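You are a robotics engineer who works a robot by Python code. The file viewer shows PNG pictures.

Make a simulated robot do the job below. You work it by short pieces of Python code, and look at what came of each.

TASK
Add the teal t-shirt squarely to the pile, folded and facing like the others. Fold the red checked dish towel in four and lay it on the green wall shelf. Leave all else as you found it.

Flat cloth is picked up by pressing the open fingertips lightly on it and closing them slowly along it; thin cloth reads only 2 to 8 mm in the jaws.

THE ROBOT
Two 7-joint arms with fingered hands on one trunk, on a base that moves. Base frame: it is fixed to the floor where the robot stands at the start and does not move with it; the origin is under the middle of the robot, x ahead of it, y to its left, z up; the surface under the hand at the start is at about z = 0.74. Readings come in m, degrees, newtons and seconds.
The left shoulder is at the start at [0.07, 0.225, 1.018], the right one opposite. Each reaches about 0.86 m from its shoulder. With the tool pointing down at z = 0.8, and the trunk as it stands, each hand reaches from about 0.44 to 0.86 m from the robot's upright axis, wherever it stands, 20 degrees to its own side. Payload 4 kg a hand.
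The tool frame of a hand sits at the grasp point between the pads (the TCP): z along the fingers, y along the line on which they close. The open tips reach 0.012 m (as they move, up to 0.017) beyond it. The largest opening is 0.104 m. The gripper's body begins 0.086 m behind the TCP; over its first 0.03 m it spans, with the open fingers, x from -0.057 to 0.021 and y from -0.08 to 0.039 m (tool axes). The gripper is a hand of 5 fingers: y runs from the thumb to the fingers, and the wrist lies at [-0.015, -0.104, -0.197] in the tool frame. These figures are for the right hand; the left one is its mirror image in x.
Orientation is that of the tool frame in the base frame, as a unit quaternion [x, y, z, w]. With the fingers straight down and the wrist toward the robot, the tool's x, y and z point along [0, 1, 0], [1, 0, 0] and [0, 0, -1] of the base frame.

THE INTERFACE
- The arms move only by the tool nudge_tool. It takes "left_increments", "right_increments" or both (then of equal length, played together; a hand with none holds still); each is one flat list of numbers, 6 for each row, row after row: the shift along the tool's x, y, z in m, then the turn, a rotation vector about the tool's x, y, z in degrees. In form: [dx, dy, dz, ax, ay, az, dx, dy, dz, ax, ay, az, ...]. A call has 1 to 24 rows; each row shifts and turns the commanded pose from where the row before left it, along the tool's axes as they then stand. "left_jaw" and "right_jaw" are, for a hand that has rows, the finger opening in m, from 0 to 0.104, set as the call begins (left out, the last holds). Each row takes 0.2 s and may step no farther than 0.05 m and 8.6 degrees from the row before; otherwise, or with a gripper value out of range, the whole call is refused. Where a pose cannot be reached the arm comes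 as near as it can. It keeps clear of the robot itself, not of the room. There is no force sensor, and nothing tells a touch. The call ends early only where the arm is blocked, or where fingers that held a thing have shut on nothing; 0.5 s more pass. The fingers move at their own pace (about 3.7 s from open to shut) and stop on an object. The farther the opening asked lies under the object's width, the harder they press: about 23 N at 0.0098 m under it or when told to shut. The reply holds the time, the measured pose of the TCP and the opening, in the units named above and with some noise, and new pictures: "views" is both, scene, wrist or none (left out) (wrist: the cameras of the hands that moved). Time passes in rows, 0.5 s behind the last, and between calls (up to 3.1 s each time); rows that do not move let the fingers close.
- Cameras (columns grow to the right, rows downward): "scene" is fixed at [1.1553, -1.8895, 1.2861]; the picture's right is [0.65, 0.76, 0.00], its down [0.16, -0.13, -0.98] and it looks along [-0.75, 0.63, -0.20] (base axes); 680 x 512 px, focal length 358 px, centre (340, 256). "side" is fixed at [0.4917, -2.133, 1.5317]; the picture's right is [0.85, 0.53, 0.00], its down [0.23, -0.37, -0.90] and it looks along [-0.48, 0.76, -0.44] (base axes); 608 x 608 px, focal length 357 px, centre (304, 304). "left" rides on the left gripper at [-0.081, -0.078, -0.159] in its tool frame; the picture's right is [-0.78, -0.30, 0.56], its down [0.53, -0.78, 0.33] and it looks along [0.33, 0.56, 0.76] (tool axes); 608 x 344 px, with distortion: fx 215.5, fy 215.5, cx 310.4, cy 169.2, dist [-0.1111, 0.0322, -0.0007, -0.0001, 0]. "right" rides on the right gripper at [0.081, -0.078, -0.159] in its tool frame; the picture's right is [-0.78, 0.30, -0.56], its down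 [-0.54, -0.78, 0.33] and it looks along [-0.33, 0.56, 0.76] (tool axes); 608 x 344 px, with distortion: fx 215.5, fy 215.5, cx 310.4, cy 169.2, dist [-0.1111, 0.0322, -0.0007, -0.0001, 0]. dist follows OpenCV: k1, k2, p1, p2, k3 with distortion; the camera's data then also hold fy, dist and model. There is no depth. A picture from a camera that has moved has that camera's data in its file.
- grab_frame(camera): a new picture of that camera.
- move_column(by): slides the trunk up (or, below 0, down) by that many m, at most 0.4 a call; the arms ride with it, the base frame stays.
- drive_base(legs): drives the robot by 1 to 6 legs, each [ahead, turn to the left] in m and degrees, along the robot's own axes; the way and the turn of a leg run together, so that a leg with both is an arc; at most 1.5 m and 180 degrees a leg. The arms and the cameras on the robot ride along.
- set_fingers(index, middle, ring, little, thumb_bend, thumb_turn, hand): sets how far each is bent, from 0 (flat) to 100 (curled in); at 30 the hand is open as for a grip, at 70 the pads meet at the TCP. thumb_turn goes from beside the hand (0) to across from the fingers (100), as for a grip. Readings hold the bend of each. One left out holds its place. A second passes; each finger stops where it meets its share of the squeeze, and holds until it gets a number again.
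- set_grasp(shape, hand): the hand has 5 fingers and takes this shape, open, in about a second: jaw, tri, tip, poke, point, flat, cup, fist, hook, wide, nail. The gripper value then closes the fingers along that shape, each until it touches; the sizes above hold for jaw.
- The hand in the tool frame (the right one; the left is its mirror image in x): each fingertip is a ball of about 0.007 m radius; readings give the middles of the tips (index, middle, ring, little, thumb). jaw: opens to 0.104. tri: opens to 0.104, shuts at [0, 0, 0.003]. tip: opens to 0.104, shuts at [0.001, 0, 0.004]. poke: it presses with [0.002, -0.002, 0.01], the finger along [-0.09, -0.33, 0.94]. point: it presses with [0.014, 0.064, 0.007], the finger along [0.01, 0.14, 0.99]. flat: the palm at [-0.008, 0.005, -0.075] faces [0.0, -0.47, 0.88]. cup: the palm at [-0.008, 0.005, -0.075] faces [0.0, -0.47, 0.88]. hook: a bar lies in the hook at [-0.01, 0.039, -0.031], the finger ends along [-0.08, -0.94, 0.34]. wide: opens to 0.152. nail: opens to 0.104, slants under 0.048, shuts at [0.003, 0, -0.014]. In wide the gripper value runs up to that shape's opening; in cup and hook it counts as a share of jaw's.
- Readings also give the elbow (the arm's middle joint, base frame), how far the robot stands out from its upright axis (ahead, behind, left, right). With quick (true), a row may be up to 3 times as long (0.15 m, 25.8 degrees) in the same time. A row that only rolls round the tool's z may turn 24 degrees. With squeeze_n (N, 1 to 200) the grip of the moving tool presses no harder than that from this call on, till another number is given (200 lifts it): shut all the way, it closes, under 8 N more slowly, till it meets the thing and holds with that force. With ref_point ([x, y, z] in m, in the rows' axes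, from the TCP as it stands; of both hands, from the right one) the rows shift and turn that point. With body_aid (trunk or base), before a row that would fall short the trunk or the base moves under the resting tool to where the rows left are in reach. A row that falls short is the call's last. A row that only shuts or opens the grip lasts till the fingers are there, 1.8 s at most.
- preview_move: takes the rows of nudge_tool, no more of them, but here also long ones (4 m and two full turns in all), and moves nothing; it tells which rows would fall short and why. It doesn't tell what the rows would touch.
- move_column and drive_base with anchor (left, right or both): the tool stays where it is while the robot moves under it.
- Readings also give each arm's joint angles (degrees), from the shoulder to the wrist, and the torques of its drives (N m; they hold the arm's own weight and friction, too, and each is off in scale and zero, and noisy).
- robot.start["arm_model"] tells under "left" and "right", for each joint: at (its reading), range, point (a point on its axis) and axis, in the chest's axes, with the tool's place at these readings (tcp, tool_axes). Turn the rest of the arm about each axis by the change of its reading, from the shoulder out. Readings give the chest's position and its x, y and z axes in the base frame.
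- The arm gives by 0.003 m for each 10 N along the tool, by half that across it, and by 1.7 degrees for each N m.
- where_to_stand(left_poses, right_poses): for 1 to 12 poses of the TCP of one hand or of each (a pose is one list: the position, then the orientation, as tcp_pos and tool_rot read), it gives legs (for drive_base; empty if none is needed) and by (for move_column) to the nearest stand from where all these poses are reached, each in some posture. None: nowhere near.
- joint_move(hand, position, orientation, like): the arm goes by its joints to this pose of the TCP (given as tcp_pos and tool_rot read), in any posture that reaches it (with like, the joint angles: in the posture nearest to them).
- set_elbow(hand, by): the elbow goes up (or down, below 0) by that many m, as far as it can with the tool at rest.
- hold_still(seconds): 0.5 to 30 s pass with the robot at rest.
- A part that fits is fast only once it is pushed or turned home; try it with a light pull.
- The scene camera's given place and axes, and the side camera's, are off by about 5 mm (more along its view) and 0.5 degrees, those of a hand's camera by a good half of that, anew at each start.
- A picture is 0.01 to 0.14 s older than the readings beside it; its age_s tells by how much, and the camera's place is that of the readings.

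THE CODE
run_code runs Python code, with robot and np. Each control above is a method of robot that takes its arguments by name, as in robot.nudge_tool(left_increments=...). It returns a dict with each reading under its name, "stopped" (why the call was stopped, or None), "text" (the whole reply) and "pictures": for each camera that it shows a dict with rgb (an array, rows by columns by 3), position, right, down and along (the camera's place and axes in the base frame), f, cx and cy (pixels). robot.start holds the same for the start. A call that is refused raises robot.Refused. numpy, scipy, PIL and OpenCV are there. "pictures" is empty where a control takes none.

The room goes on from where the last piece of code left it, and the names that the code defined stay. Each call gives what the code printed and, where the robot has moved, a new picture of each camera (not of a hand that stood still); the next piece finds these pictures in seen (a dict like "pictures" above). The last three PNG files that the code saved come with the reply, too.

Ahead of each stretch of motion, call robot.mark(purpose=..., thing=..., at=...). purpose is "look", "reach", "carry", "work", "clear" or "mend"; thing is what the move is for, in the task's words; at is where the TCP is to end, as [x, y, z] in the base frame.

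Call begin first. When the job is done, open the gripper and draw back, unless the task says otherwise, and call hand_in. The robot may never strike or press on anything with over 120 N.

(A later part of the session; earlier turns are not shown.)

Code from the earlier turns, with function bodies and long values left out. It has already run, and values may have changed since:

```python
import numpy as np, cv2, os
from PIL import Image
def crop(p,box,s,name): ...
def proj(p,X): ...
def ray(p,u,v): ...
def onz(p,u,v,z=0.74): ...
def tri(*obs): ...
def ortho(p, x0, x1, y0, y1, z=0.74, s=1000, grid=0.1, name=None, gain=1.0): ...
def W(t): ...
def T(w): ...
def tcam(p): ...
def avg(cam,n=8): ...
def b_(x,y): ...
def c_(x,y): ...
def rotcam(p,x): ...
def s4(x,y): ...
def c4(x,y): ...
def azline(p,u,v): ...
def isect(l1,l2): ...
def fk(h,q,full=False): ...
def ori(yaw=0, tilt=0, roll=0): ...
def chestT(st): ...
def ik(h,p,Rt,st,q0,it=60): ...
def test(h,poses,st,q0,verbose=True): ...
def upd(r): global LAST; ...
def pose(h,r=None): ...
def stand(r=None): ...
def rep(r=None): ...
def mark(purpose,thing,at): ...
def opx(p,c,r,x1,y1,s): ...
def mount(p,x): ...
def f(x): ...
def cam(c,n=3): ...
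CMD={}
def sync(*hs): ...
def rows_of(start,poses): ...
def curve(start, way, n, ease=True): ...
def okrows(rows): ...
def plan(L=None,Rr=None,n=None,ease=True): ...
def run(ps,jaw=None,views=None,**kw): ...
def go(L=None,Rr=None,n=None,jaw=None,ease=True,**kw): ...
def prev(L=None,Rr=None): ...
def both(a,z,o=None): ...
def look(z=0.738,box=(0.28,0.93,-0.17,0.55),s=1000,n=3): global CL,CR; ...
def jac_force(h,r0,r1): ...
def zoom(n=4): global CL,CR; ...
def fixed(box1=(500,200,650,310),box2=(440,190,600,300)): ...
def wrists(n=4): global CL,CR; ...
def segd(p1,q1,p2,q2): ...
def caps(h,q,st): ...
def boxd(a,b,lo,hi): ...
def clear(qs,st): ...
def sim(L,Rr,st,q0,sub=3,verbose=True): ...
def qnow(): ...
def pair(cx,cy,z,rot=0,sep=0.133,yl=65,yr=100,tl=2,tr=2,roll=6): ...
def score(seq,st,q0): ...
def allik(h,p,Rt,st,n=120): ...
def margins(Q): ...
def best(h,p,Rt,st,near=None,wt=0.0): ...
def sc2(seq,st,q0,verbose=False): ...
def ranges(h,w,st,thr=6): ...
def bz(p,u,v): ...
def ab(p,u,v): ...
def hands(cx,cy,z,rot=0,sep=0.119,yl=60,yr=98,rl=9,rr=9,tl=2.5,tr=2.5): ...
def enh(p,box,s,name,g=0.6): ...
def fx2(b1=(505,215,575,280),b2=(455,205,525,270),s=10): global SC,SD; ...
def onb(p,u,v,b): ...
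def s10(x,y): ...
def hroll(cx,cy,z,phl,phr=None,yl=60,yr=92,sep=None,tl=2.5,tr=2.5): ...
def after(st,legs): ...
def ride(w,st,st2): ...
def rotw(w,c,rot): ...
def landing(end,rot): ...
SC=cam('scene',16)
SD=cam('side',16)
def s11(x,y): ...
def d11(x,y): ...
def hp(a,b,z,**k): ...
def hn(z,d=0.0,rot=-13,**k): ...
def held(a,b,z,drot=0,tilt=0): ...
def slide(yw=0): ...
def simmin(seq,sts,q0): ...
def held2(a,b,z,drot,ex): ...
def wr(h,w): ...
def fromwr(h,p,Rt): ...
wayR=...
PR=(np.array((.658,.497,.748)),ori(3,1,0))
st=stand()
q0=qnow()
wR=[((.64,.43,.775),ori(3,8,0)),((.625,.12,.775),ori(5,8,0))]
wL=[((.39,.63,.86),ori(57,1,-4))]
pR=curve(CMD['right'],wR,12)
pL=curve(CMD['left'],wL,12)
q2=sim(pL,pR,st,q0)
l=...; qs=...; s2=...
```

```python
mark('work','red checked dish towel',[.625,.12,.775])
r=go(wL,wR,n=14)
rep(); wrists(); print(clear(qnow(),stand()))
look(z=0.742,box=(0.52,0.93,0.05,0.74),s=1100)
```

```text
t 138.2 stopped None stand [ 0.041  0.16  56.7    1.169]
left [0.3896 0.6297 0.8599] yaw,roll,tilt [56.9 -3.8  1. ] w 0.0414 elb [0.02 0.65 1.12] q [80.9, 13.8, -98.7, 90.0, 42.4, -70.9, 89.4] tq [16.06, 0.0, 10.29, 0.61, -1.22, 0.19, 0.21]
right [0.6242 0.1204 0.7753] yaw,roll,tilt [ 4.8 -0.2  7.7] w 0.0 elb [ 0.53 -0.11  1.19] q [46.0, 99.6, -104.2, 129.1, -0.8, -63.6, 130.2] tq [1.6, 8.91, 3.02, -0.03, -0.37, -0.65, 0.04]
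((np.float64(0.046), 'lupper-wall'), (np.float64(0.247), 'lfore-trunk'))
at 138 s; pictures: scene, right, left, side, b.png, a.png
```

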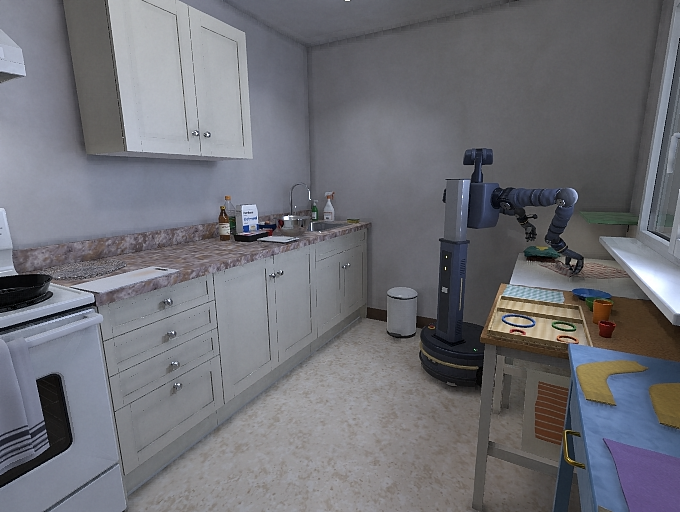

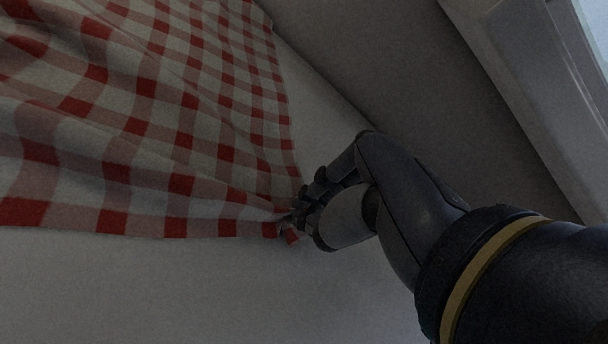

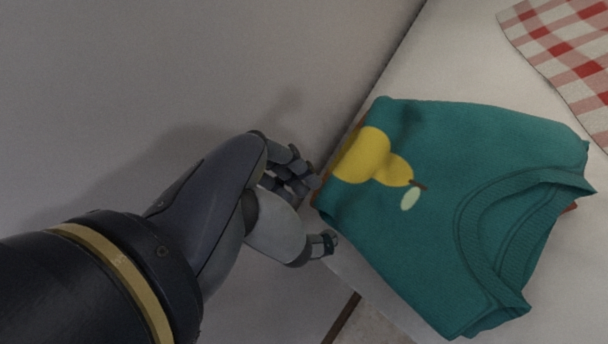

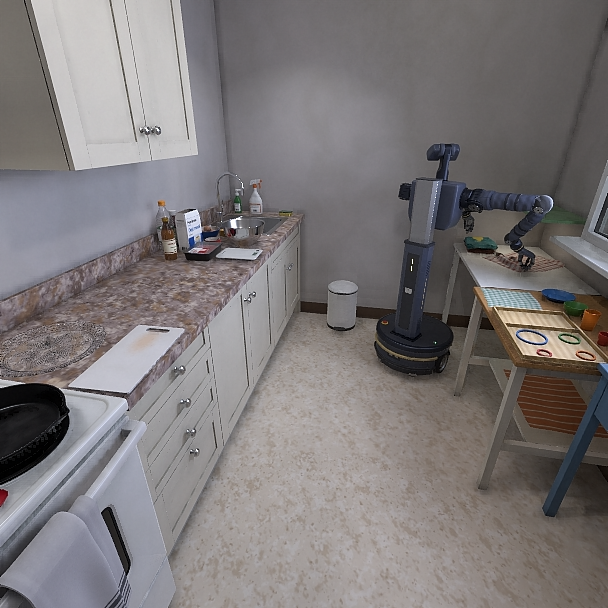

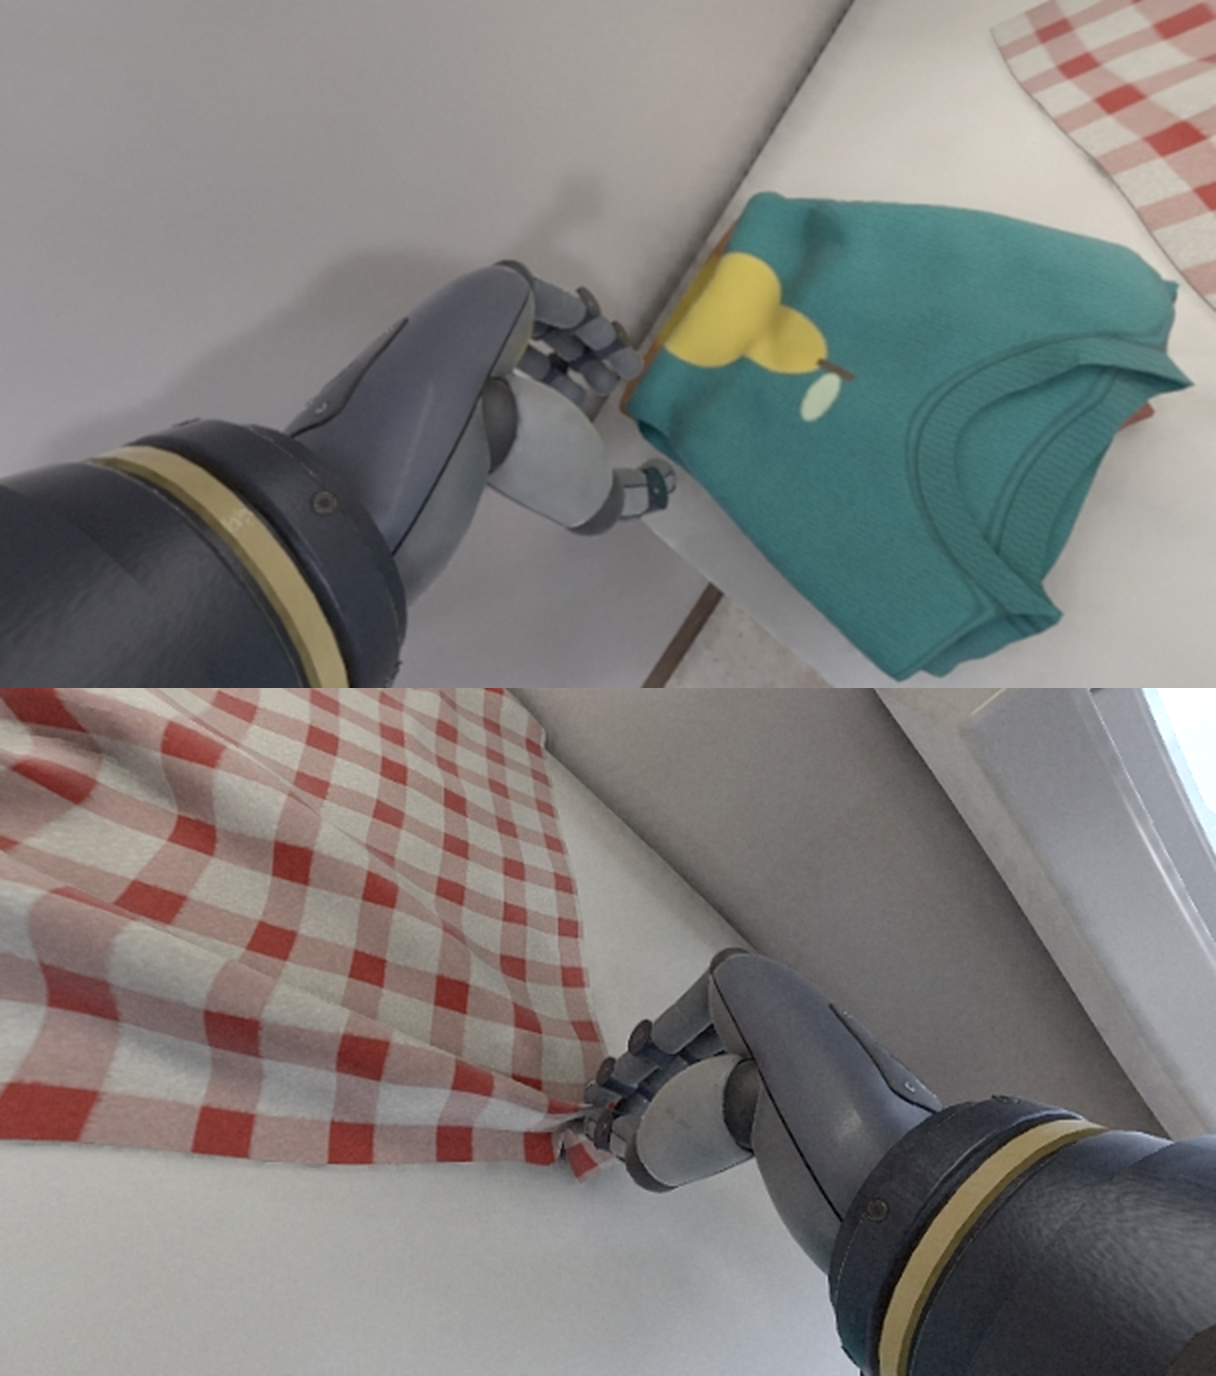

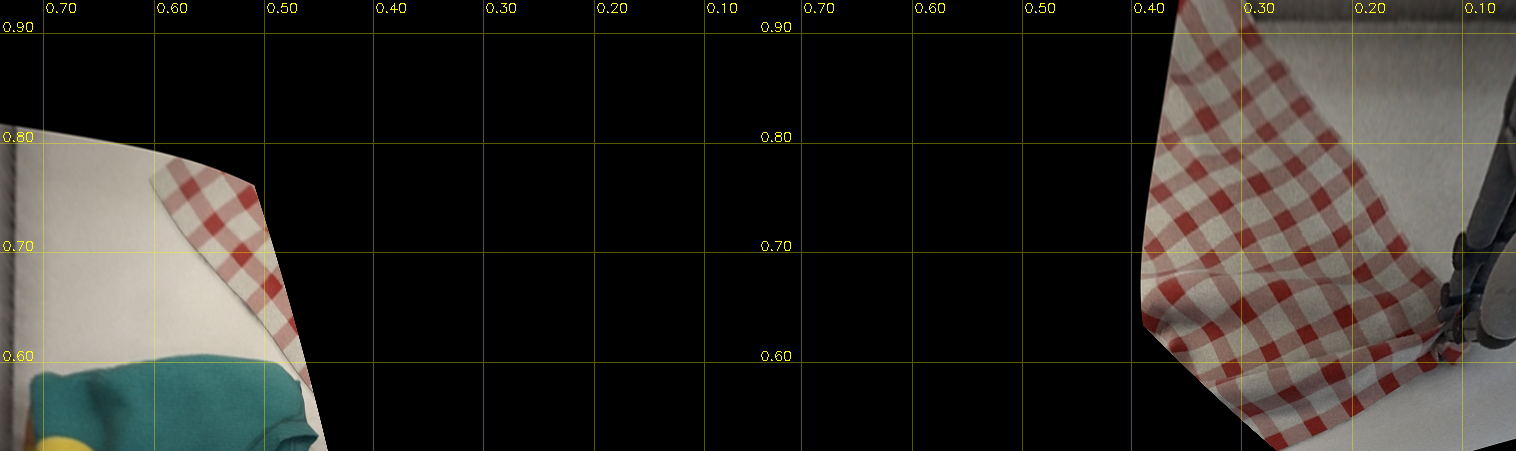

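```python
fx2((510,235,640,295),(455,225,585,285),6)
o=[ortho(p,0.30,0.95,-0.1,0.75,z=0.742,s=800,gain=1.1) for p in(SC,SD)]
Image.fromarray(np.hstack(o)).save('a.png')
```

```text
at 138 s; pictures: c.png, a.png
```

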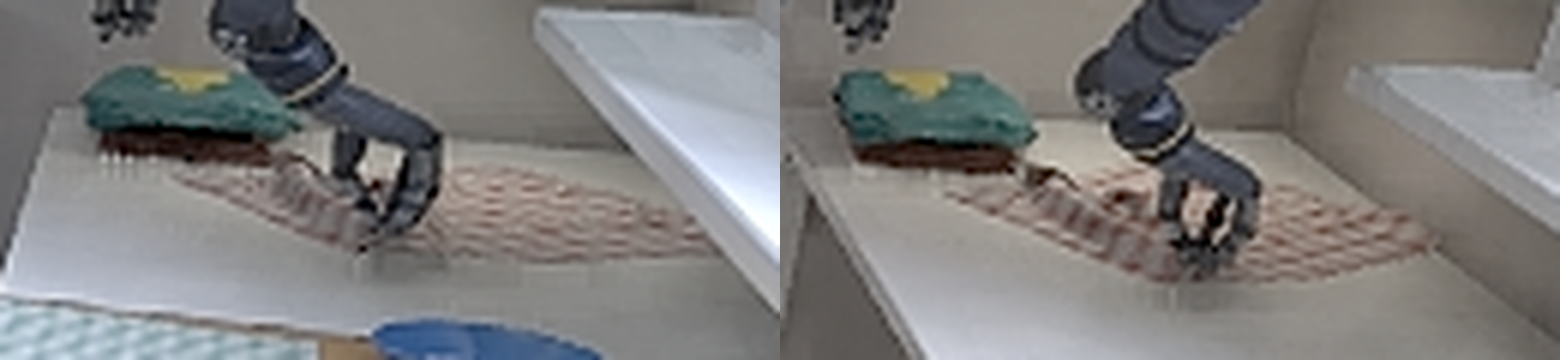

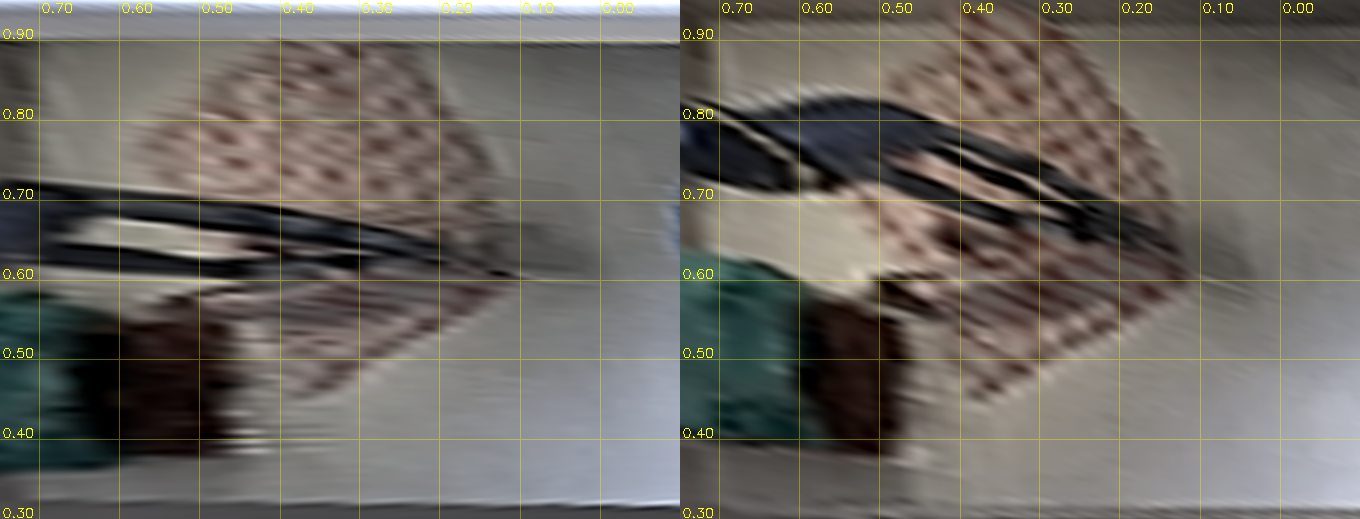

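```python
def pairp(c,th,d,z,tilt,sep=0.285,dy=0):
    u=np.array([np.cos(np.radians(th)),np.sin(np.radians(th)),0]);v=np.array([-u[1],u[0],0]);p=np.array([c[0],c[1],z])+u*d
    return (p+v*sep/2,ori(th-dy,tilt,0)),(p-v*sep/2,ori(th+dy,tilt,0))
def second(c,th,yl=-15,yr=5):
    u=np.array([np.cos(np.radians(th)),np.sin(np.radians(th)),0]);p=np.array([c[0],c[1],0.75])
    return (p+u*0.025,ori(th+90+yl,1,0)),(p+u*0.18,ori(th+90+yr,1,0))
def mg(w,st):
    return [round(float(best(h,x[0],x[1],st)[1])) for h,x in zip(('left','right'),w) if x is not None]
st0=stand();res=[]
PLc=(np.array([.482,.384,.748]),ori(25,1,6))
for d in(-0.10,-0.15,-0.2):
  for t in(-30,-40,-50):
    for zc in(1.17,1.25):
      s=after(st0,[[d,t]]);s[3]=zc
      m0=mg((PLc,CMD['right']),after(st0,[[d,t]]))
      for th in(0,12):
        for a0 in(0.38,0.42):
          c=(a0,0.13)
          ms=[min(mg(w,s)) for w in(pairp(c,th,0.0,1.13,35),pairp(c,th,0.19,0.93,25),pairp(c,th,0.03,0.755,5),second(c,th))]
          res.append((min(ms[:3]),d,t,zc,th,a0,m0,ms,np.round(s,2)))
res.sort(key=lambda x:-x[0])
for x in res[:30]:print(x)
```

```text
(10, -0.2, -50, 1.17, 0, 0.42, [31, 18], [10, 30, 31, -99], array([-0.12,  0.06,  6.7 ,  1.17]))
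(9, -0.2, -50, 1.17, 12, 0.42, [31, 18], [9, 30, 31, -99], array([-0.12,  0.06,  6.7 ,  1.17]))
(9, -0.2, -50, 1.25, 0, 0.42, [31, 18], [9, 31, 31, -99], array([-0.12,  0.06,  6.7 ,  1.25]))
(8, -0.2, -50, 1.25, 12, 0.42, [31, 18], [8, 31, 30, -99], array([-0.12,  0.06,  6.7 ,  1.25]))
(6, -0.2, -40, 1.17, 12, 0.42, [31, 30], [6, 31, 31, -99], array([-0.12,  0.04, 16.7 ,  1.17]))
(4, -0.2, -40, 1.25, 12, 0.42, [31, 30], [4, 31, 31, -99], array([-0.12,  0.04, 16.7 ,  1.25]))
(3, -0.15, -50, 1.17, 12, 0.42, [32, 30], [3, 31, 31, -99], array([-0.08,  0.08,  6.7 ,  1.17]))
(3, -0.2, -50, 1.17, 0, 0.38, [31, 18], [3, 31, 30, -99], array([-0.12,  0.06,  6.7 ,  1.17]))
(2, -0.2, -40, 1.17, 0, 0.42, [31, 30], [2, 31, 31, -99], array([-0.12,  0.04, 16.7 ,  1.17]))
(2, -0.2, -50, 1.17, 12, 0.38, [31, 18], [2, 32, 31, -99], array([-0.12,  0.06,  6.7 ,  1.17]))
(2, -0.2, -50, 1.25, 0, 0.38, [31, 18], [2, 30, 31, -99], array([-0.12,  0.06,  6.7 ,  1.25]))
(1, -0.15, -50, 1.17, 0, 0.42, [32, 30], [1, 30, 31, -99], array([-0.08,  0.08,  6.7 ,  1.17]))
(1, -0.15, -50, 1.25, 12, 0.42, [32, 30], [1, 31, 31, -99], array([-0.08,  0.08,  6.7 ,  1.25]))
(1, -0.2, -40, 1.25, 0, 0.42, [31, 30], [1, 31, 31, -99], array([-0.12,  0.04, 16.7 ,  1.25]))
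(0, -0.2, -50, 1.25, 12, 0.38, [31, 18], [0, 31, 30, -99], array([-0.12,  0.06,  6.7 ,  1.25]))
(-1, -0.15, -50, 1.25, 0, 0.42, [32, 30], [-1, 31, 30, -99], array([-0.08,  0.08,  6.7 ,  1.25]))
(-1, -0.2, -40, 1.17, 12, 0.38, [31, 30], [-1, 31, 31, -99], array([-0.12,  0.04, 16.7 ,  1.17]))
(-2, -0.2, -30, 1.17, 12, 0.42, [30, 30], [-2, 30, 30, -99], array([-0.11,  0.03, 26.7 ,  1.17]))
(-3, -0.15, -40, 1.17, 12, 0.42, [31, 31], [-3, 31, 31, -99], array([-0.08,  0.07, 16.7 ,  1.17]))
(-3, -0.2, -40, 1.25, 12, 0.38, [31, 30], [-3, 31, 30, -99], array([-0.12,  0.04, 16.7 ,  1.25]))
(-4, -0.1, -50, 1.17, 12, 0.42, [31, 30], [-4, 30, 30, -99], array([-0.04,  0.11,  6.7 ,  1.17]))
(-4, -0.15, -50, 1.17, 12, 0.38, [32, 30], [-4, 31, 29, -99], array([-0.08,  0.08,  6.7 ,  1.17]))
(-4, -0.2, -30, 1.25, 12, 0.42, [30, 30], [-4, 29, 31, -99], array([-0.11,  0.03, 26.7 ,  1.25]))
(-4, -0.2, -40, 1.17, 0, 0.38, [31, 30], [-4, 30, 29, 9], array([-0.12,  0.04, 16.7 ,  1.17]))
(-5, -0.1, -50, 1.25, 12, 0.42, [31, 30], [-5, 30, 31, -99], array([-0.04,  0.11,  6.7 ,  1.25]))
(-5, -0.15, -40, 1.25, 12, 0.42, [31, 31], [-5, 31, 31, -99], array([-0.08,  0.07, 16.7 ,  1.25]))
(-5, -0.2, -30, 1.17, 0, 0.42, [30, 30], [-5, 26, 28, -12], array([-0.11,  0.03, 26.7 ,  1.17]))
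(-5, -0.2, -40, 1.25, 0, 0.38, [31, 30], [-5, 31, 31, -99], array([-0.12,  0.04, 16.7 ,  1.25]))
(-6, -0.15, -50, 1.17, 0, 0.38, [32, 30], [-6, 30, 28, 11], array([-0.08,  0.08,  6.7 ,  1.17]))
(-6, -0.15, -50, 1.25, 12, 0.38, [32, 30], [-6, 31, 31, -99], array([-0.08,  0.08,  6.7 ,  1.25]))
at 138 s; pictures: none, as the robot has not moved
```

```python
for s in([-0.11,0.04,16.7,1.17],[-0.11,0.04,16.7,1.35],[-0.16,0.01,16.7,1.17]):
  for tilt in(0,15,35,55,75):
    for dy in(0,20):
        w=pairp((0.41,0.12),5,0,1.13,tilt,dy=dy)
        o=[best(h,x[0],x[1],s) for h,x in zip(('left','right'),w)]
        print(s,tilt,dy,[(round(float(m)),None if q is None else q.round(0).tolist()) for q,m in o])
```

```text
[-0.11, 0.04, 16.7, 1.17] 0 0 [(31, [106.0, 33.0, -82.0, 103.0, 75.0, -84.0, 60.0]), (24, [122.0, 54.0, -97.0, 120.0, 80.0, -89.0, 76.0])]
[-0.11, 0.04, 16.7, 1.17] 0 20 [(31, [94.0, 34.0, -67.0, 101.0, 77.0, -84.0, 35.0]), (25, [99.0, 58.0, -70.0, 119.0, 79.0, -89.0, 52.0])]
[-0.11, 0.04, 16.7, 1.17] 15 0 [(28, [95.0, 36.0, -72.0, 116.0, 55.0, -86.0, 65.0]), (12, [96.0, 55.0, -69.0, 132.0, 57.0, -102.0, 78.0])]
[-0.11, 0.04, 16.7, 1.17] 15 20 [(30, [75.0, 34.0, -47.0, 113.0, 58.0, -85.0, 34.0]), (13, [64.0, 50.0, -30.0, 131.0, 56.0, -100.0, 46.0])]
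[-0.11, 0.04, 16.7, 1.17] 35 0 [(15, [40.0, -8.0, -18.0, 129.0, -5.0, -98.0, 7.0]), (0, [36.0, -23.0, -1.0, 144.0, -31.0, -102.0, -18.0])]
[-0.11, 0.04, 16.7, 1.17] 35 20 [(18, [41.0, -3.0, -6.0, 126.0, 24.0, -95.0, -4.0]), (0, [43.0, -22.0, 19.0, 144.0, -2.0, -113.0, -30.0])]
[-0.11, 0.04, 16.7, 1.17] 55 0 [(9, [21.0, -13.0, -17.0, 135.0, -9.0, -66.0, -2.0]), (-6, [14.0, -28.0, -3.0, 150.0, -20.0, -66.0, -20.0])]
[-0.11, 0.04, 16.7, 1.17] 55 20 [(13, [25.0, -9.0, -2.0, 131.0, 28.0, -71.0, -17.0]), (-5, [26.0, -28.0, 23.0, 149.0, 18.0, -86.0, -36.0])]
[-0.11, 0.04, 16.7, 1.17] 75 0 [(13, [8.0, -8.0, -18.0, 131.0, -10.0, -29.0, 2.0]), (-2, [-4.0, -23.0, -2.0, 146.0, -5.0, -27.0, -22.0])]
[-0.11, 0.04, 16.7, 1.17] 75 20 [(16, [12.0, -6.0, -3.0, 128.0, 47.0, -39.0, -34.0]), (-1, [6.0, -24.0, 21.0, 145.0, 46.0, -51.0, -48.0])]
[-0.11, 0.04, 16.7, 1.35] 0 0 [(30, [70.0, 32.0, -70.0, 110.0, 45.0, -85.0, 59.0]), (16, [55.0, 51.0, -54.0, 128.0, 40.0, -98.0, 70.0])]
[-0.11, 0.04, 16.7, 1.35] 0 20 [(31, [56.0, 30.0, -51.0, 108.0, 48.0, -84.0, 27.0]), (17, [35.0, 43.0, -26.0, 127.0, 41.0, -97.0, 37.0])]
[-0.11, 0.04, 16.7, 1.35] 15 0 [(24, [35.0, 17.0, -36.0, 120.0, 10.0, -90.0, 33.0]), (8, [13.0, -14.0, 0.0, 136.0, -20.0, -95.0, -4.0])]
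[-0.11, 0.04, 16.7, 1.35] 15 20 [(27, [28.0, 7.0, -17.0, 117.0, 24.0, -88.0, -1.0]), (9, [17.0, -13.0, 12.0, 135.0, 3.0, -100.0, -22.0])]
[-0.11, 0.04, 16.7, 1.35] 35 0 [(18, [9.0, -3.0, -20.0, 126.0, -9.0, -63.0, 7.0]), (4, [-5.0, -17.0, -2.0, 140.0, -19.0, -61.0, -4.0])]
[-0.11, 0.04, 16.7, 1.35] 35 20 [(21, [11.0, -2.0, -7.0, 123.0, 25.0, -66.0, -19.0]), (4, [0.0, -16.0, 15.0, 140.0, 18.0, -71.0, -29.0])]
[-0.11, 0.04, 16.7, 1.35] 55 0 [(21, [-3.0, -1.0, -19.0, 123.0, -15.0, -29.0, 12.0]), (9, [-19.0, -13.0, -3.0, 135.0, -24.0, -24.0, 8.0])]
[-0.11, 0.04, 16.7, 1.35] 55 20 [(24, [1.0, 2.0, -7.0, 120.0, 45.0, -35.0, -36.0]), (9, [-14.0, -14.0, 15.0, 135.0, 45.0, -39.0, -47.0])]
[-0.11, 0.04, 16.7, 1.35] 75 0 [(31, [-4.0, 8.0, -25.0, 111.0, -113.0, -16.0, 114.0]), (21, [-21.0, -0.0, -8.0, 123.0, -124.0, -20.0, 116.0])]
[-0.11, 0.04, 16.7, 1.35] 75 20 [(32, [-2.0, 9.0, -13.0, 109.0, 128.0, -17.0, -114.0]), (21, [-20.0, -0.0, 7.0, 123.0, 129.0, -17.0, -123.0])]
[-0.16, 0.01, 16.7, 1.17] 0 0 [(31, [101.0, 30.0, -77.0, 91.0, 71.0, -84.0, 49.0]), (30, [120.0, 47.0, -99.0, 109.0, 78.0, -85.0, 73.0])]
[-0.16, 0.01, 16.7, 1.17] 0 20 [(31, [91.0, 30.0, -63.0, 88.0, 74.0, -84.0, 24.0]), (32, [105.0, 52.0, -81.0, 108.0, 78.0, -83.0, 49.0])]
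[-0.16, 0.01, 16.7, 1.17] 15 0 [(31, [87.0, 33.0, -64.0, 105.0, 51.0, -84.0, 53.0]), (23, [106.0, 50.0, -85.0, 121.0, 56.0, -91.0, 79.0])]
[-0.16, 0.01, 16.7, 1.17] 15 20 [(31, [71.0, 28.0, -40.0, 102.0, 55.0, -84.0, 22.0]), (24, [75.0, 50.0, -46.0, 120.0, 55.0, -90.0, 47.0])]
[-0.16, 0.01, 16.7, 1.17] 35 0 [(25, [46.0, 4.0, -20.0, 119.0, 6.0, -89.0, 17.0]), (11, [38.0, -11.0, -6.0, 133.0, -24.0, -99.0, -1.0])]
[-0.16, 0.01, 16.7, 1.17] 35 20 [(30, [46.0, 8.0, -11.0, 114.0, 33.0, -83.0, 1.0]), (11, [41.0, -11.0, 9.0, 133.0, 4.0, -102.0, -15.0])]
[-0.16, 0.01, 16.7, 1.17] 55 0 [(19, [29.0, -3.0, -15.0, 125.0, -4.0, -61.0, 6.0]), (6, [20.0, -15.0, -7.0, 138.0, -25.0, -65.0, -3.0])]
[-0.16, 0.01, 16.7, 1.17] 55 20 [(24, [31.0, 3.0, -5.0, 120.0, 34.0, -60.0, -11.0]), (5, [25.0, -16.0, 13.0, 139.0, 14.0, -74.0, -24.0])]
[-0.16, 0.01, 16.7, 1.17] 75 0 [(23, [18.0, 1.0, -17.0, 121.0, -14.0, -28.0, 16.0]), (9, [6.0, -14.0, -6.0, 135.0, -27.0, -28.0, 4.0])]
[-0.16, 0.01, 16.7, 1.17] 75 20 [(27, [21.0, 6.0, -7.0, 117.0, 50.0, -29.0, -28.0]), (9, [9.0, -14.0, 12.0, 135.0, 36.0, -40.0, -37.0])]
at 138 s; pictures: none, as the robot has not moved
```

```python
def trial(leg,c,th,verbose=False,zc=None):
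    st0=stand();qs=qnow();L0=CMD['left'];R0_=CMD['right']
    seq=[];sts=[]
    for f in np.linspace(0,1,6)[1:]:
        s=after(st0,[[leg[0]*f,leg[1]*f]]);seq.append((ride(L0,st0,s),R0_));sts.append(s)
    Ls=seq[-1][0]
    for w in curve(Ls,[PLc],3):seq.append((w,R0_));sts.append(s)
    way=[pairp((0.50,0.19),18,0,0.86,5,dy=-3),pairp((c[0]+0.02,c[1]),th,0,1.05,5,dy=5),pairp(c,th,0,1.13,5,dy=5),pairp(c,th,0.19,0.93,20,dy=5),pairp(c,th,0.03,0.755,5,dy=5)]
    pl=curve(PLc,[w[0] for w in way],30);pr=curve(R0_,[w[1] for w in way],30)
    seq+=list(zip(pl,pr));sts+=[s]*30
    o=simmin(seq,sts,qs)
    if verbose:
        q=qs
        for w,s_ in zip(seq,sts):q=sim([w[0]],[w[1]],s_,q)
    return np.round(s,2),Ls[0].round(2),o,mg(second(c,th),s)
for leg in([-0.2,-32],[-0.2,-38],[-0.17,-36],[-0.23,-36]):
    for c,th in(((0.39,0.12),0),((0.39,0.13),6)):
        print(leg,c,th,trial(leg,c,th))
```

```text
[-0.2, -32] (0.39, 0.12) 0 (array([-0.11,  0.03, 24.7 ,  1.17]), array([0.44, 0.24, 0.86]), (0.0, 6, {}), [-2, 22])
[-0.2, -32] (0.39, 0.13) 6 (array([-0.11,  0.03, 24.7 ,  1.17]), array([0.44, 0.24, 0.86]), (0.0, 9, {}), [-3, 14])
[-0.2, -38] (0.39, 0.12) 0 (array([-0.11,  0.04, 18.7 ,  1.17]), array([0.45, 0.2 , 0.86]), (0.0, 11, {'hand-cam': 0.018, 'cam-fore': 0.038}), [5, 10])
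[-0.2, -38] (0.39, 0.13) 6 (array([-0.11,  0.04, 18.7 ,  1.17]), array([0.45, 0.2 , 0.86]), (0.0, 15, {'hand-cam': 0.018, 'cam-fore': 0.038}), [5, -99])
[-0.17, -36] (0.39, 0.12) 0 (array([-0.09,  0.06, 20.7 ,  1.17]), array([0.47, 0.23, 0.86]), (0.0, 4, {'hand-cam': 0.02}), [3, 25])
[-0.17, -36] (0.39, 0.13) 6 (array([-0.09,  0.06, 20.7 ,  1.17]), array([0.47, 0.23, 0.86]), (0.0, 7, {'hand-cam': 0.02}), [3, 19])
[-0.23, -36] (0.39, 0.12) 0 (array([-0.14,  0.02, 20.7 ,  1.17]), array([0.42, 0.19, 0.86]), (0.0, 15, {}), [1, -99])
[-0.23, -36] (0.39, 0.13) 6 (array([-0.14,  0.02, 20.7 ,  1.17]), array([0.42, 0.19, 0.86]), (0.0, 19, {}), [1, -99])
at 138 s; pictures: none, as the robot has not moved
```

```python
def second(c,th,yl=-22,yr=3):
    u=np.array([np.cos(np.radians(th)),np.sin(np.radians(th)),0]);p=np.array([c[0],c[1],0.75])
    return (p+u*0.025,ori(th+90+yl,1,0)),(p+u*0.18,ori(th+90+yr,1,0))
wL=[((.425,.50,.855),ori(42,1,0)),((.472,.392,.80),ori(29,1,4)),((.481,.382,.775),ori(28,1,4))]
qa=sim(curve(CMD['left'],wL,8),[None]*8,stand(),qnow())
def trial(leg,c,th,verbose=False):
    st0=stand();qs=qa;L0=wL[-1];R0_=CMD['right']
    seq=[];sts=[]
    for f in np.linspace(0,1,6)[1:]:
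        s=after(st0,[[leg[0]*f,leg[1]*f]]);seq.append((L0,R0_));sts.append(s)
    way=[pairp((0.50,0.20),8,0,0.83,5,dy=0),pairp((c[0]+0.02,c[1]),th,0,1.05,3,dy=3),pairp(c,th,0,1.13,0,dy=3),pairp(c,th,0.19,0.93,20,dy=3),pairp(c,th,0.03,0.755,5,dy=3)]
    pl=curve(L0,[w[0] for w in way],30);pr=curve(R0_,[w[1] for w in way],30)
    seq+=list(zip(pl,pr));sts+=[s]*30
    o=simmin(seq,sts,qs)
    if verbose:
        q=qs
        for w,s_ in zip(seq,sts):q=sim([w[0]],[w[1]],s_,q)
    return np.round(s,2),o,mg(second(c,th),s)
for leg in([-0.17,-30],[-0.17,-36],[-0.2,-32],[-0.14,-32]):
    for c,th in(((0.39,0.19),0),((0.37,0.17),0)):
        print(leg,c,th,trial(leg,c,th))
```

```text
l e0.000/0 m35(j2) el[0.03 0.64 1.11] |  ((np.float64(0.05), 'lupper-wall'), (np.float64(0.241), 'lfore-trunk'))
   l e0.000/0 m32(j2) el[0.04 0.63 1.11] |  ((np.float64(0.058), 'lupper-wall'), (np.float64(0.233), 'lfore-trunk'))
   l e0.000/0 m28(j2) el[0.06 0.62 1.11] |  ((np.float64(0.07), 'lupper-wall'), (np.float64(0.222), 'cam-cam'))
   l e0.000/0 m23(j2) el[0.09 0.6  1.11] |  ((np.float64(0.083), 'rhand-sill'), (np.float64(0.182), 'cam-cam'))
   l e0.000/0 m17(j2) el[0.11 0.58 1.09] |  ((np.float64(0.083), 'rhand-sill'), (np.float64(0.136), 'cam-cam'))
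   l e0.000/0 m12(j2) el[0.12 0.55 1.06] |  ((np.float64(0.083), 'rhand-sill'), (np.float64(0.095), 'cam-cam'))
   l e0.000/0 m9(j2) el[0.13 0.52 1.02] |  ((np.float64(0.083), 'rhand-sill'), (np.float64(0.068), 'cam-cam'))
   l e0.000/0 m7(j2) el[0.13 0.5  1.  ] |  ((np.float64(0.083), 'rhand-sill'), (np.float64(0.054), 'cam-cam'))
[-0.17, -30] (0.39, 0.19) 0 (array([-0.08,  0.05, 26.7 ,  1.17]), (0.0, 7, {}), [11, 27])
[-0.17, -30] (0.37, 0.17) 0 (array([-0.08,  0.05, 26.7 ,  1.17]), (0.0, 2, {}), [11, 30])
[-0.17, -36] (0.39, 0.19) 0 (array([-0.09,  0.06, 20.7 ,  1.17]), (0.0, 12, {}), [16, 19])
[-0.17, -36] (0.37, 0.17) 0 (array([-0.09,  0.06, 20.7 ,  1.17]), (0.0, 6, {}), [15, 27])
[-0.2, -32] (0.39, 0.19) 0 (array([-0.11,  0.03, 24.7 ,  1.17]), (0.0, 14, {}), [13, 14])
[-0.2, -32] (0.37, 0.17) 0 (array([-0.11,  0.03, 24.7 ,  1.17]), (0.0, 9, {}), [13, 24])
[-0.14, -32] (0.39, 0.19) 0 (array([-0.06,  0.07, 24.7 ,  1.17]), (0.0, 3, {}), [12, 31])
[-0.14, -32] (0.37, 0.17) 0 (array([-0.06,  0.07, 24.7 ,  1.17]), (0.013, 0, {}), [11, 31])
at 138 s; pictures: none, as the robot has not moved
```

```python
mark('reach','red checked dish towel',[.481,.382,.748])
wL=[((.425,.50,.857),ori(42,1,0)),((.470,.392,.822),ori(29,1,4)),((.480,.380,.785),ori(28,1,4))]
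r=go(wL,None,n=11,jaw=0.038)
rep(); wrists(); print(clear(qnow(),stand()))
look(z=0.742,box=(0.36,0.80,0.22,0.60),s=1700)
```

```text
t 141.0 stopped None stand [ 0.041  0.16  56.7    1.169]
left [0.4803 0.38   0.7851] yaw,roll,tilt [28.1  4.2  0.7] w 0.0396 elb [0.13 0.5  1.  ] q [57.2, -16.2, -93.0, 75.9, 21.6, -76.9, 68.0] tq [11.66, -4.23, 8.16, 2.8, -1.31, 0.23, 0.22]
right [0.6248 0.1209 0.7758] yaw,roll,tilt [ 4.8 -0.3  7.8] w 0.0 elb [ 0.53 -0.11  1.19] q [46.1, 99.6, -104.1, 129.1, -0.6, -63.7, 130.0] tq [1.57, 8.73, 2.82, 0.13, -0.46, -0.6, 0.13]
((np.float64(0.082), 'rhand-sill'), (np.float64(0.051), 'cam-cam'))
at 141 s; pictures: scene, left, side, b.png, a.png
```

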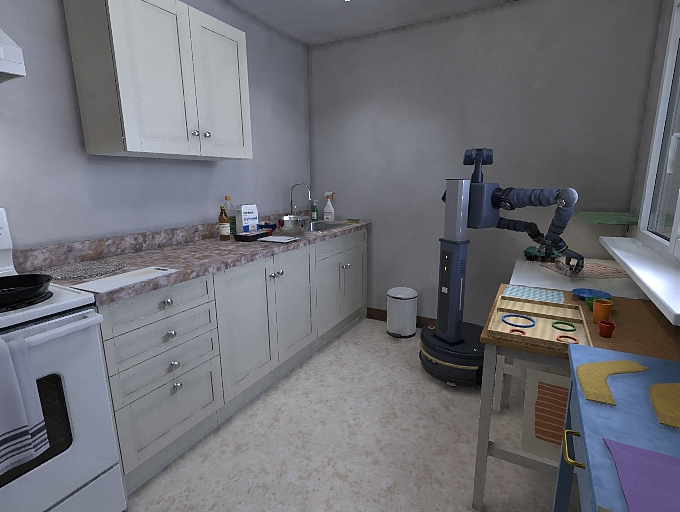

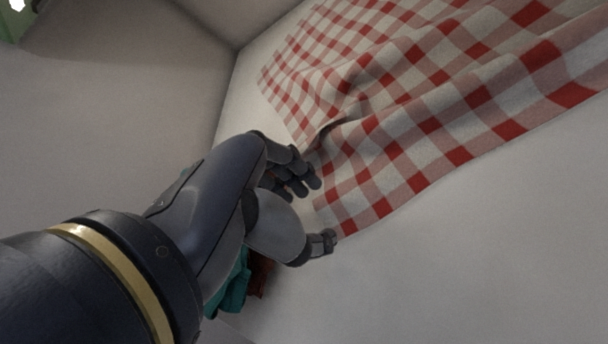

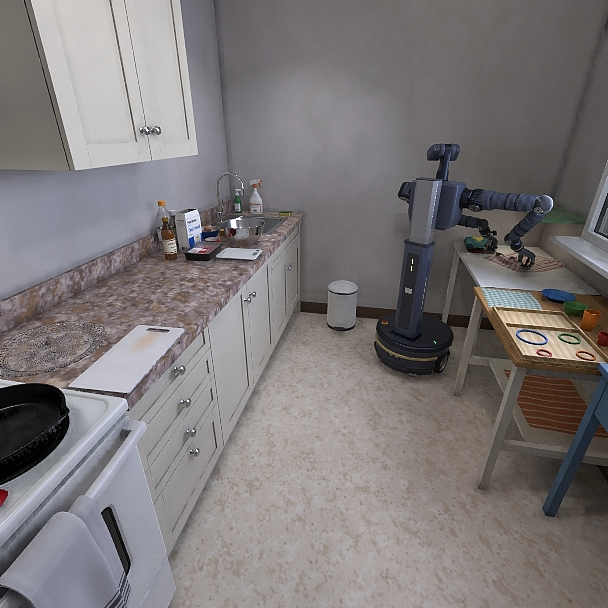

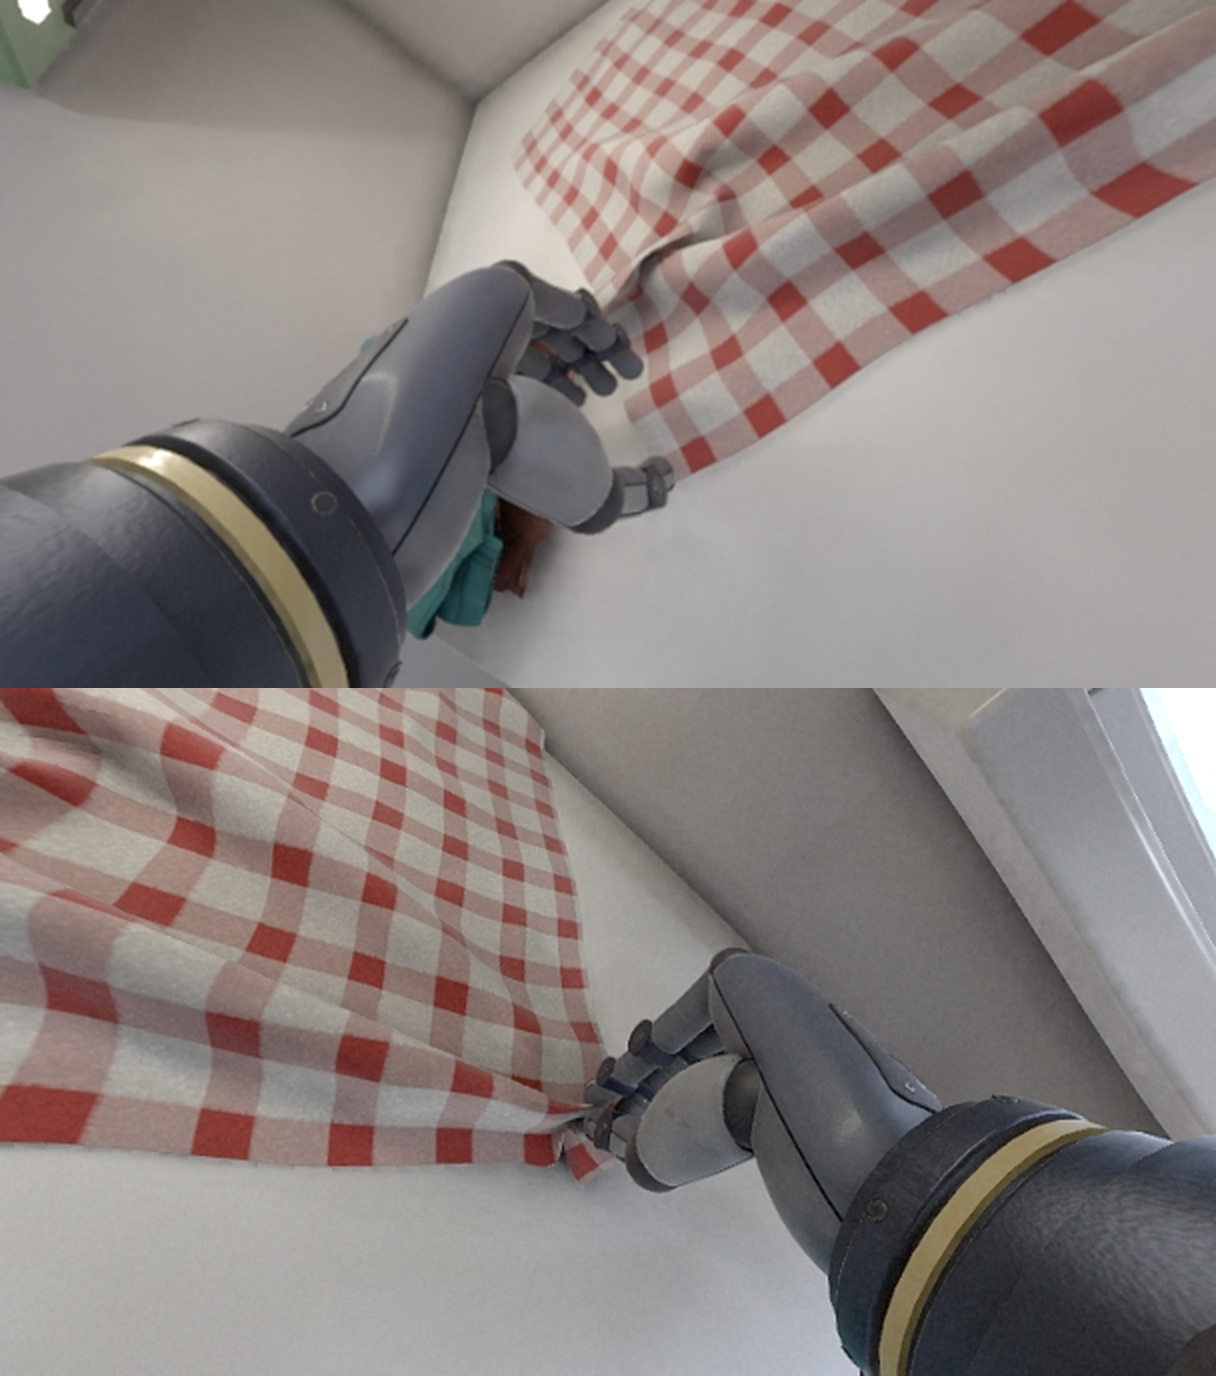

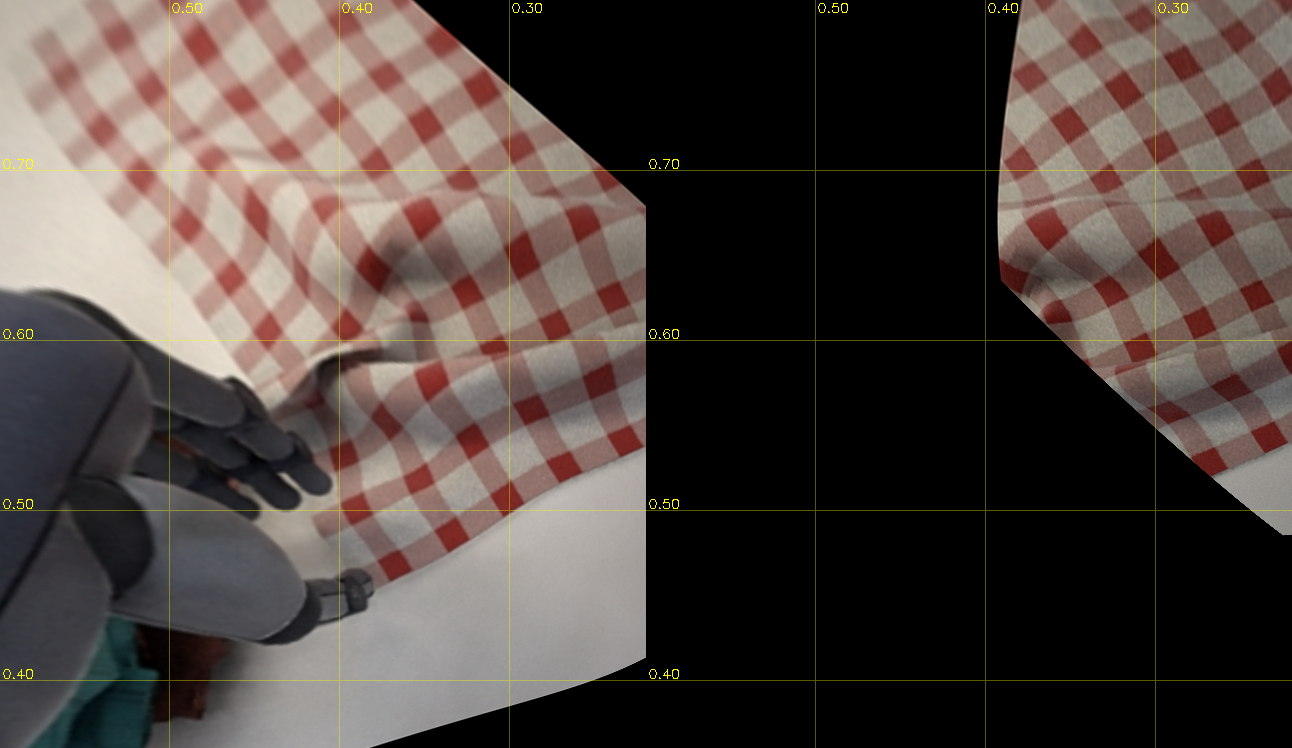

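```python
PL=(np.array((.489,.384,.748)),ori(27,1,2))
r=go([((.487,.383,.765),ori(27,1,2)),PL],None,n=4)
r=run({'left':[PL]*8},jaw=0.0)
rep()
mark('work','red checked dish towel',[.49,.37,.775])
r=go([((.492,.372,.775),ori(25,2,2))],None,n=3)
rep(); wrists()
```

```text
t 144.5 stopped None stand [ 0.041  0.16  56.7    1.17 ]
left [0.4912 0.3837 0.7537] yaw,roll,tilt [27.   1.7  1.5] w 0.01 elb [0.12 0.49 0.98] q [52.0, -16.1, -91.3, 70.3, 17.3, -69.5, 65.1] tq [8.13, -3.4, 3.62, 1.46, 0.74, -0.25, -0.04]
right [0.6242 0.1206 0.7762] yaw,roll,tilt [ 4.8 -0.3  7.8] w 0.0 elb [ 0.53 -0.11  1.19] q [46.1, 99.5, -104.2, 129.0, -0.7, -63.7, 130.1] tq [1.73, 9.13, 3.06, 0.27, -0.44, -0.64, 0.09]
t 145.6 stopped None stand [ 0.041  0.16  56.7    1.17 ]
left [0.4925 0.3715 0.7747] yaw,roll,tilt [25.2  2.1  1.8] w 0.0056 elb [0.12 0.49 0.98] q [53.1, -16.6, -90.5, 73.4, 18.0, -72.2, 63.9] tq [12.27, -5.3, 8.61, 2.88, -1.02, 0.33, 0.1]
right [0.6249 0.1208 0.7759] yaw,roll,tilt [ 4.8 -0.3  7.8] w 0.0 elb [ 0.53 -0.11  1.19] q [46.1, 99.6, -104.2, 129.1, -0.6, -63.7, 130.1] tq [1.51, 8.46, 2.86, -0.02, -0.47, -0.57, 0.14]
at 146 s; pictures: scene, left, side, b.png
```

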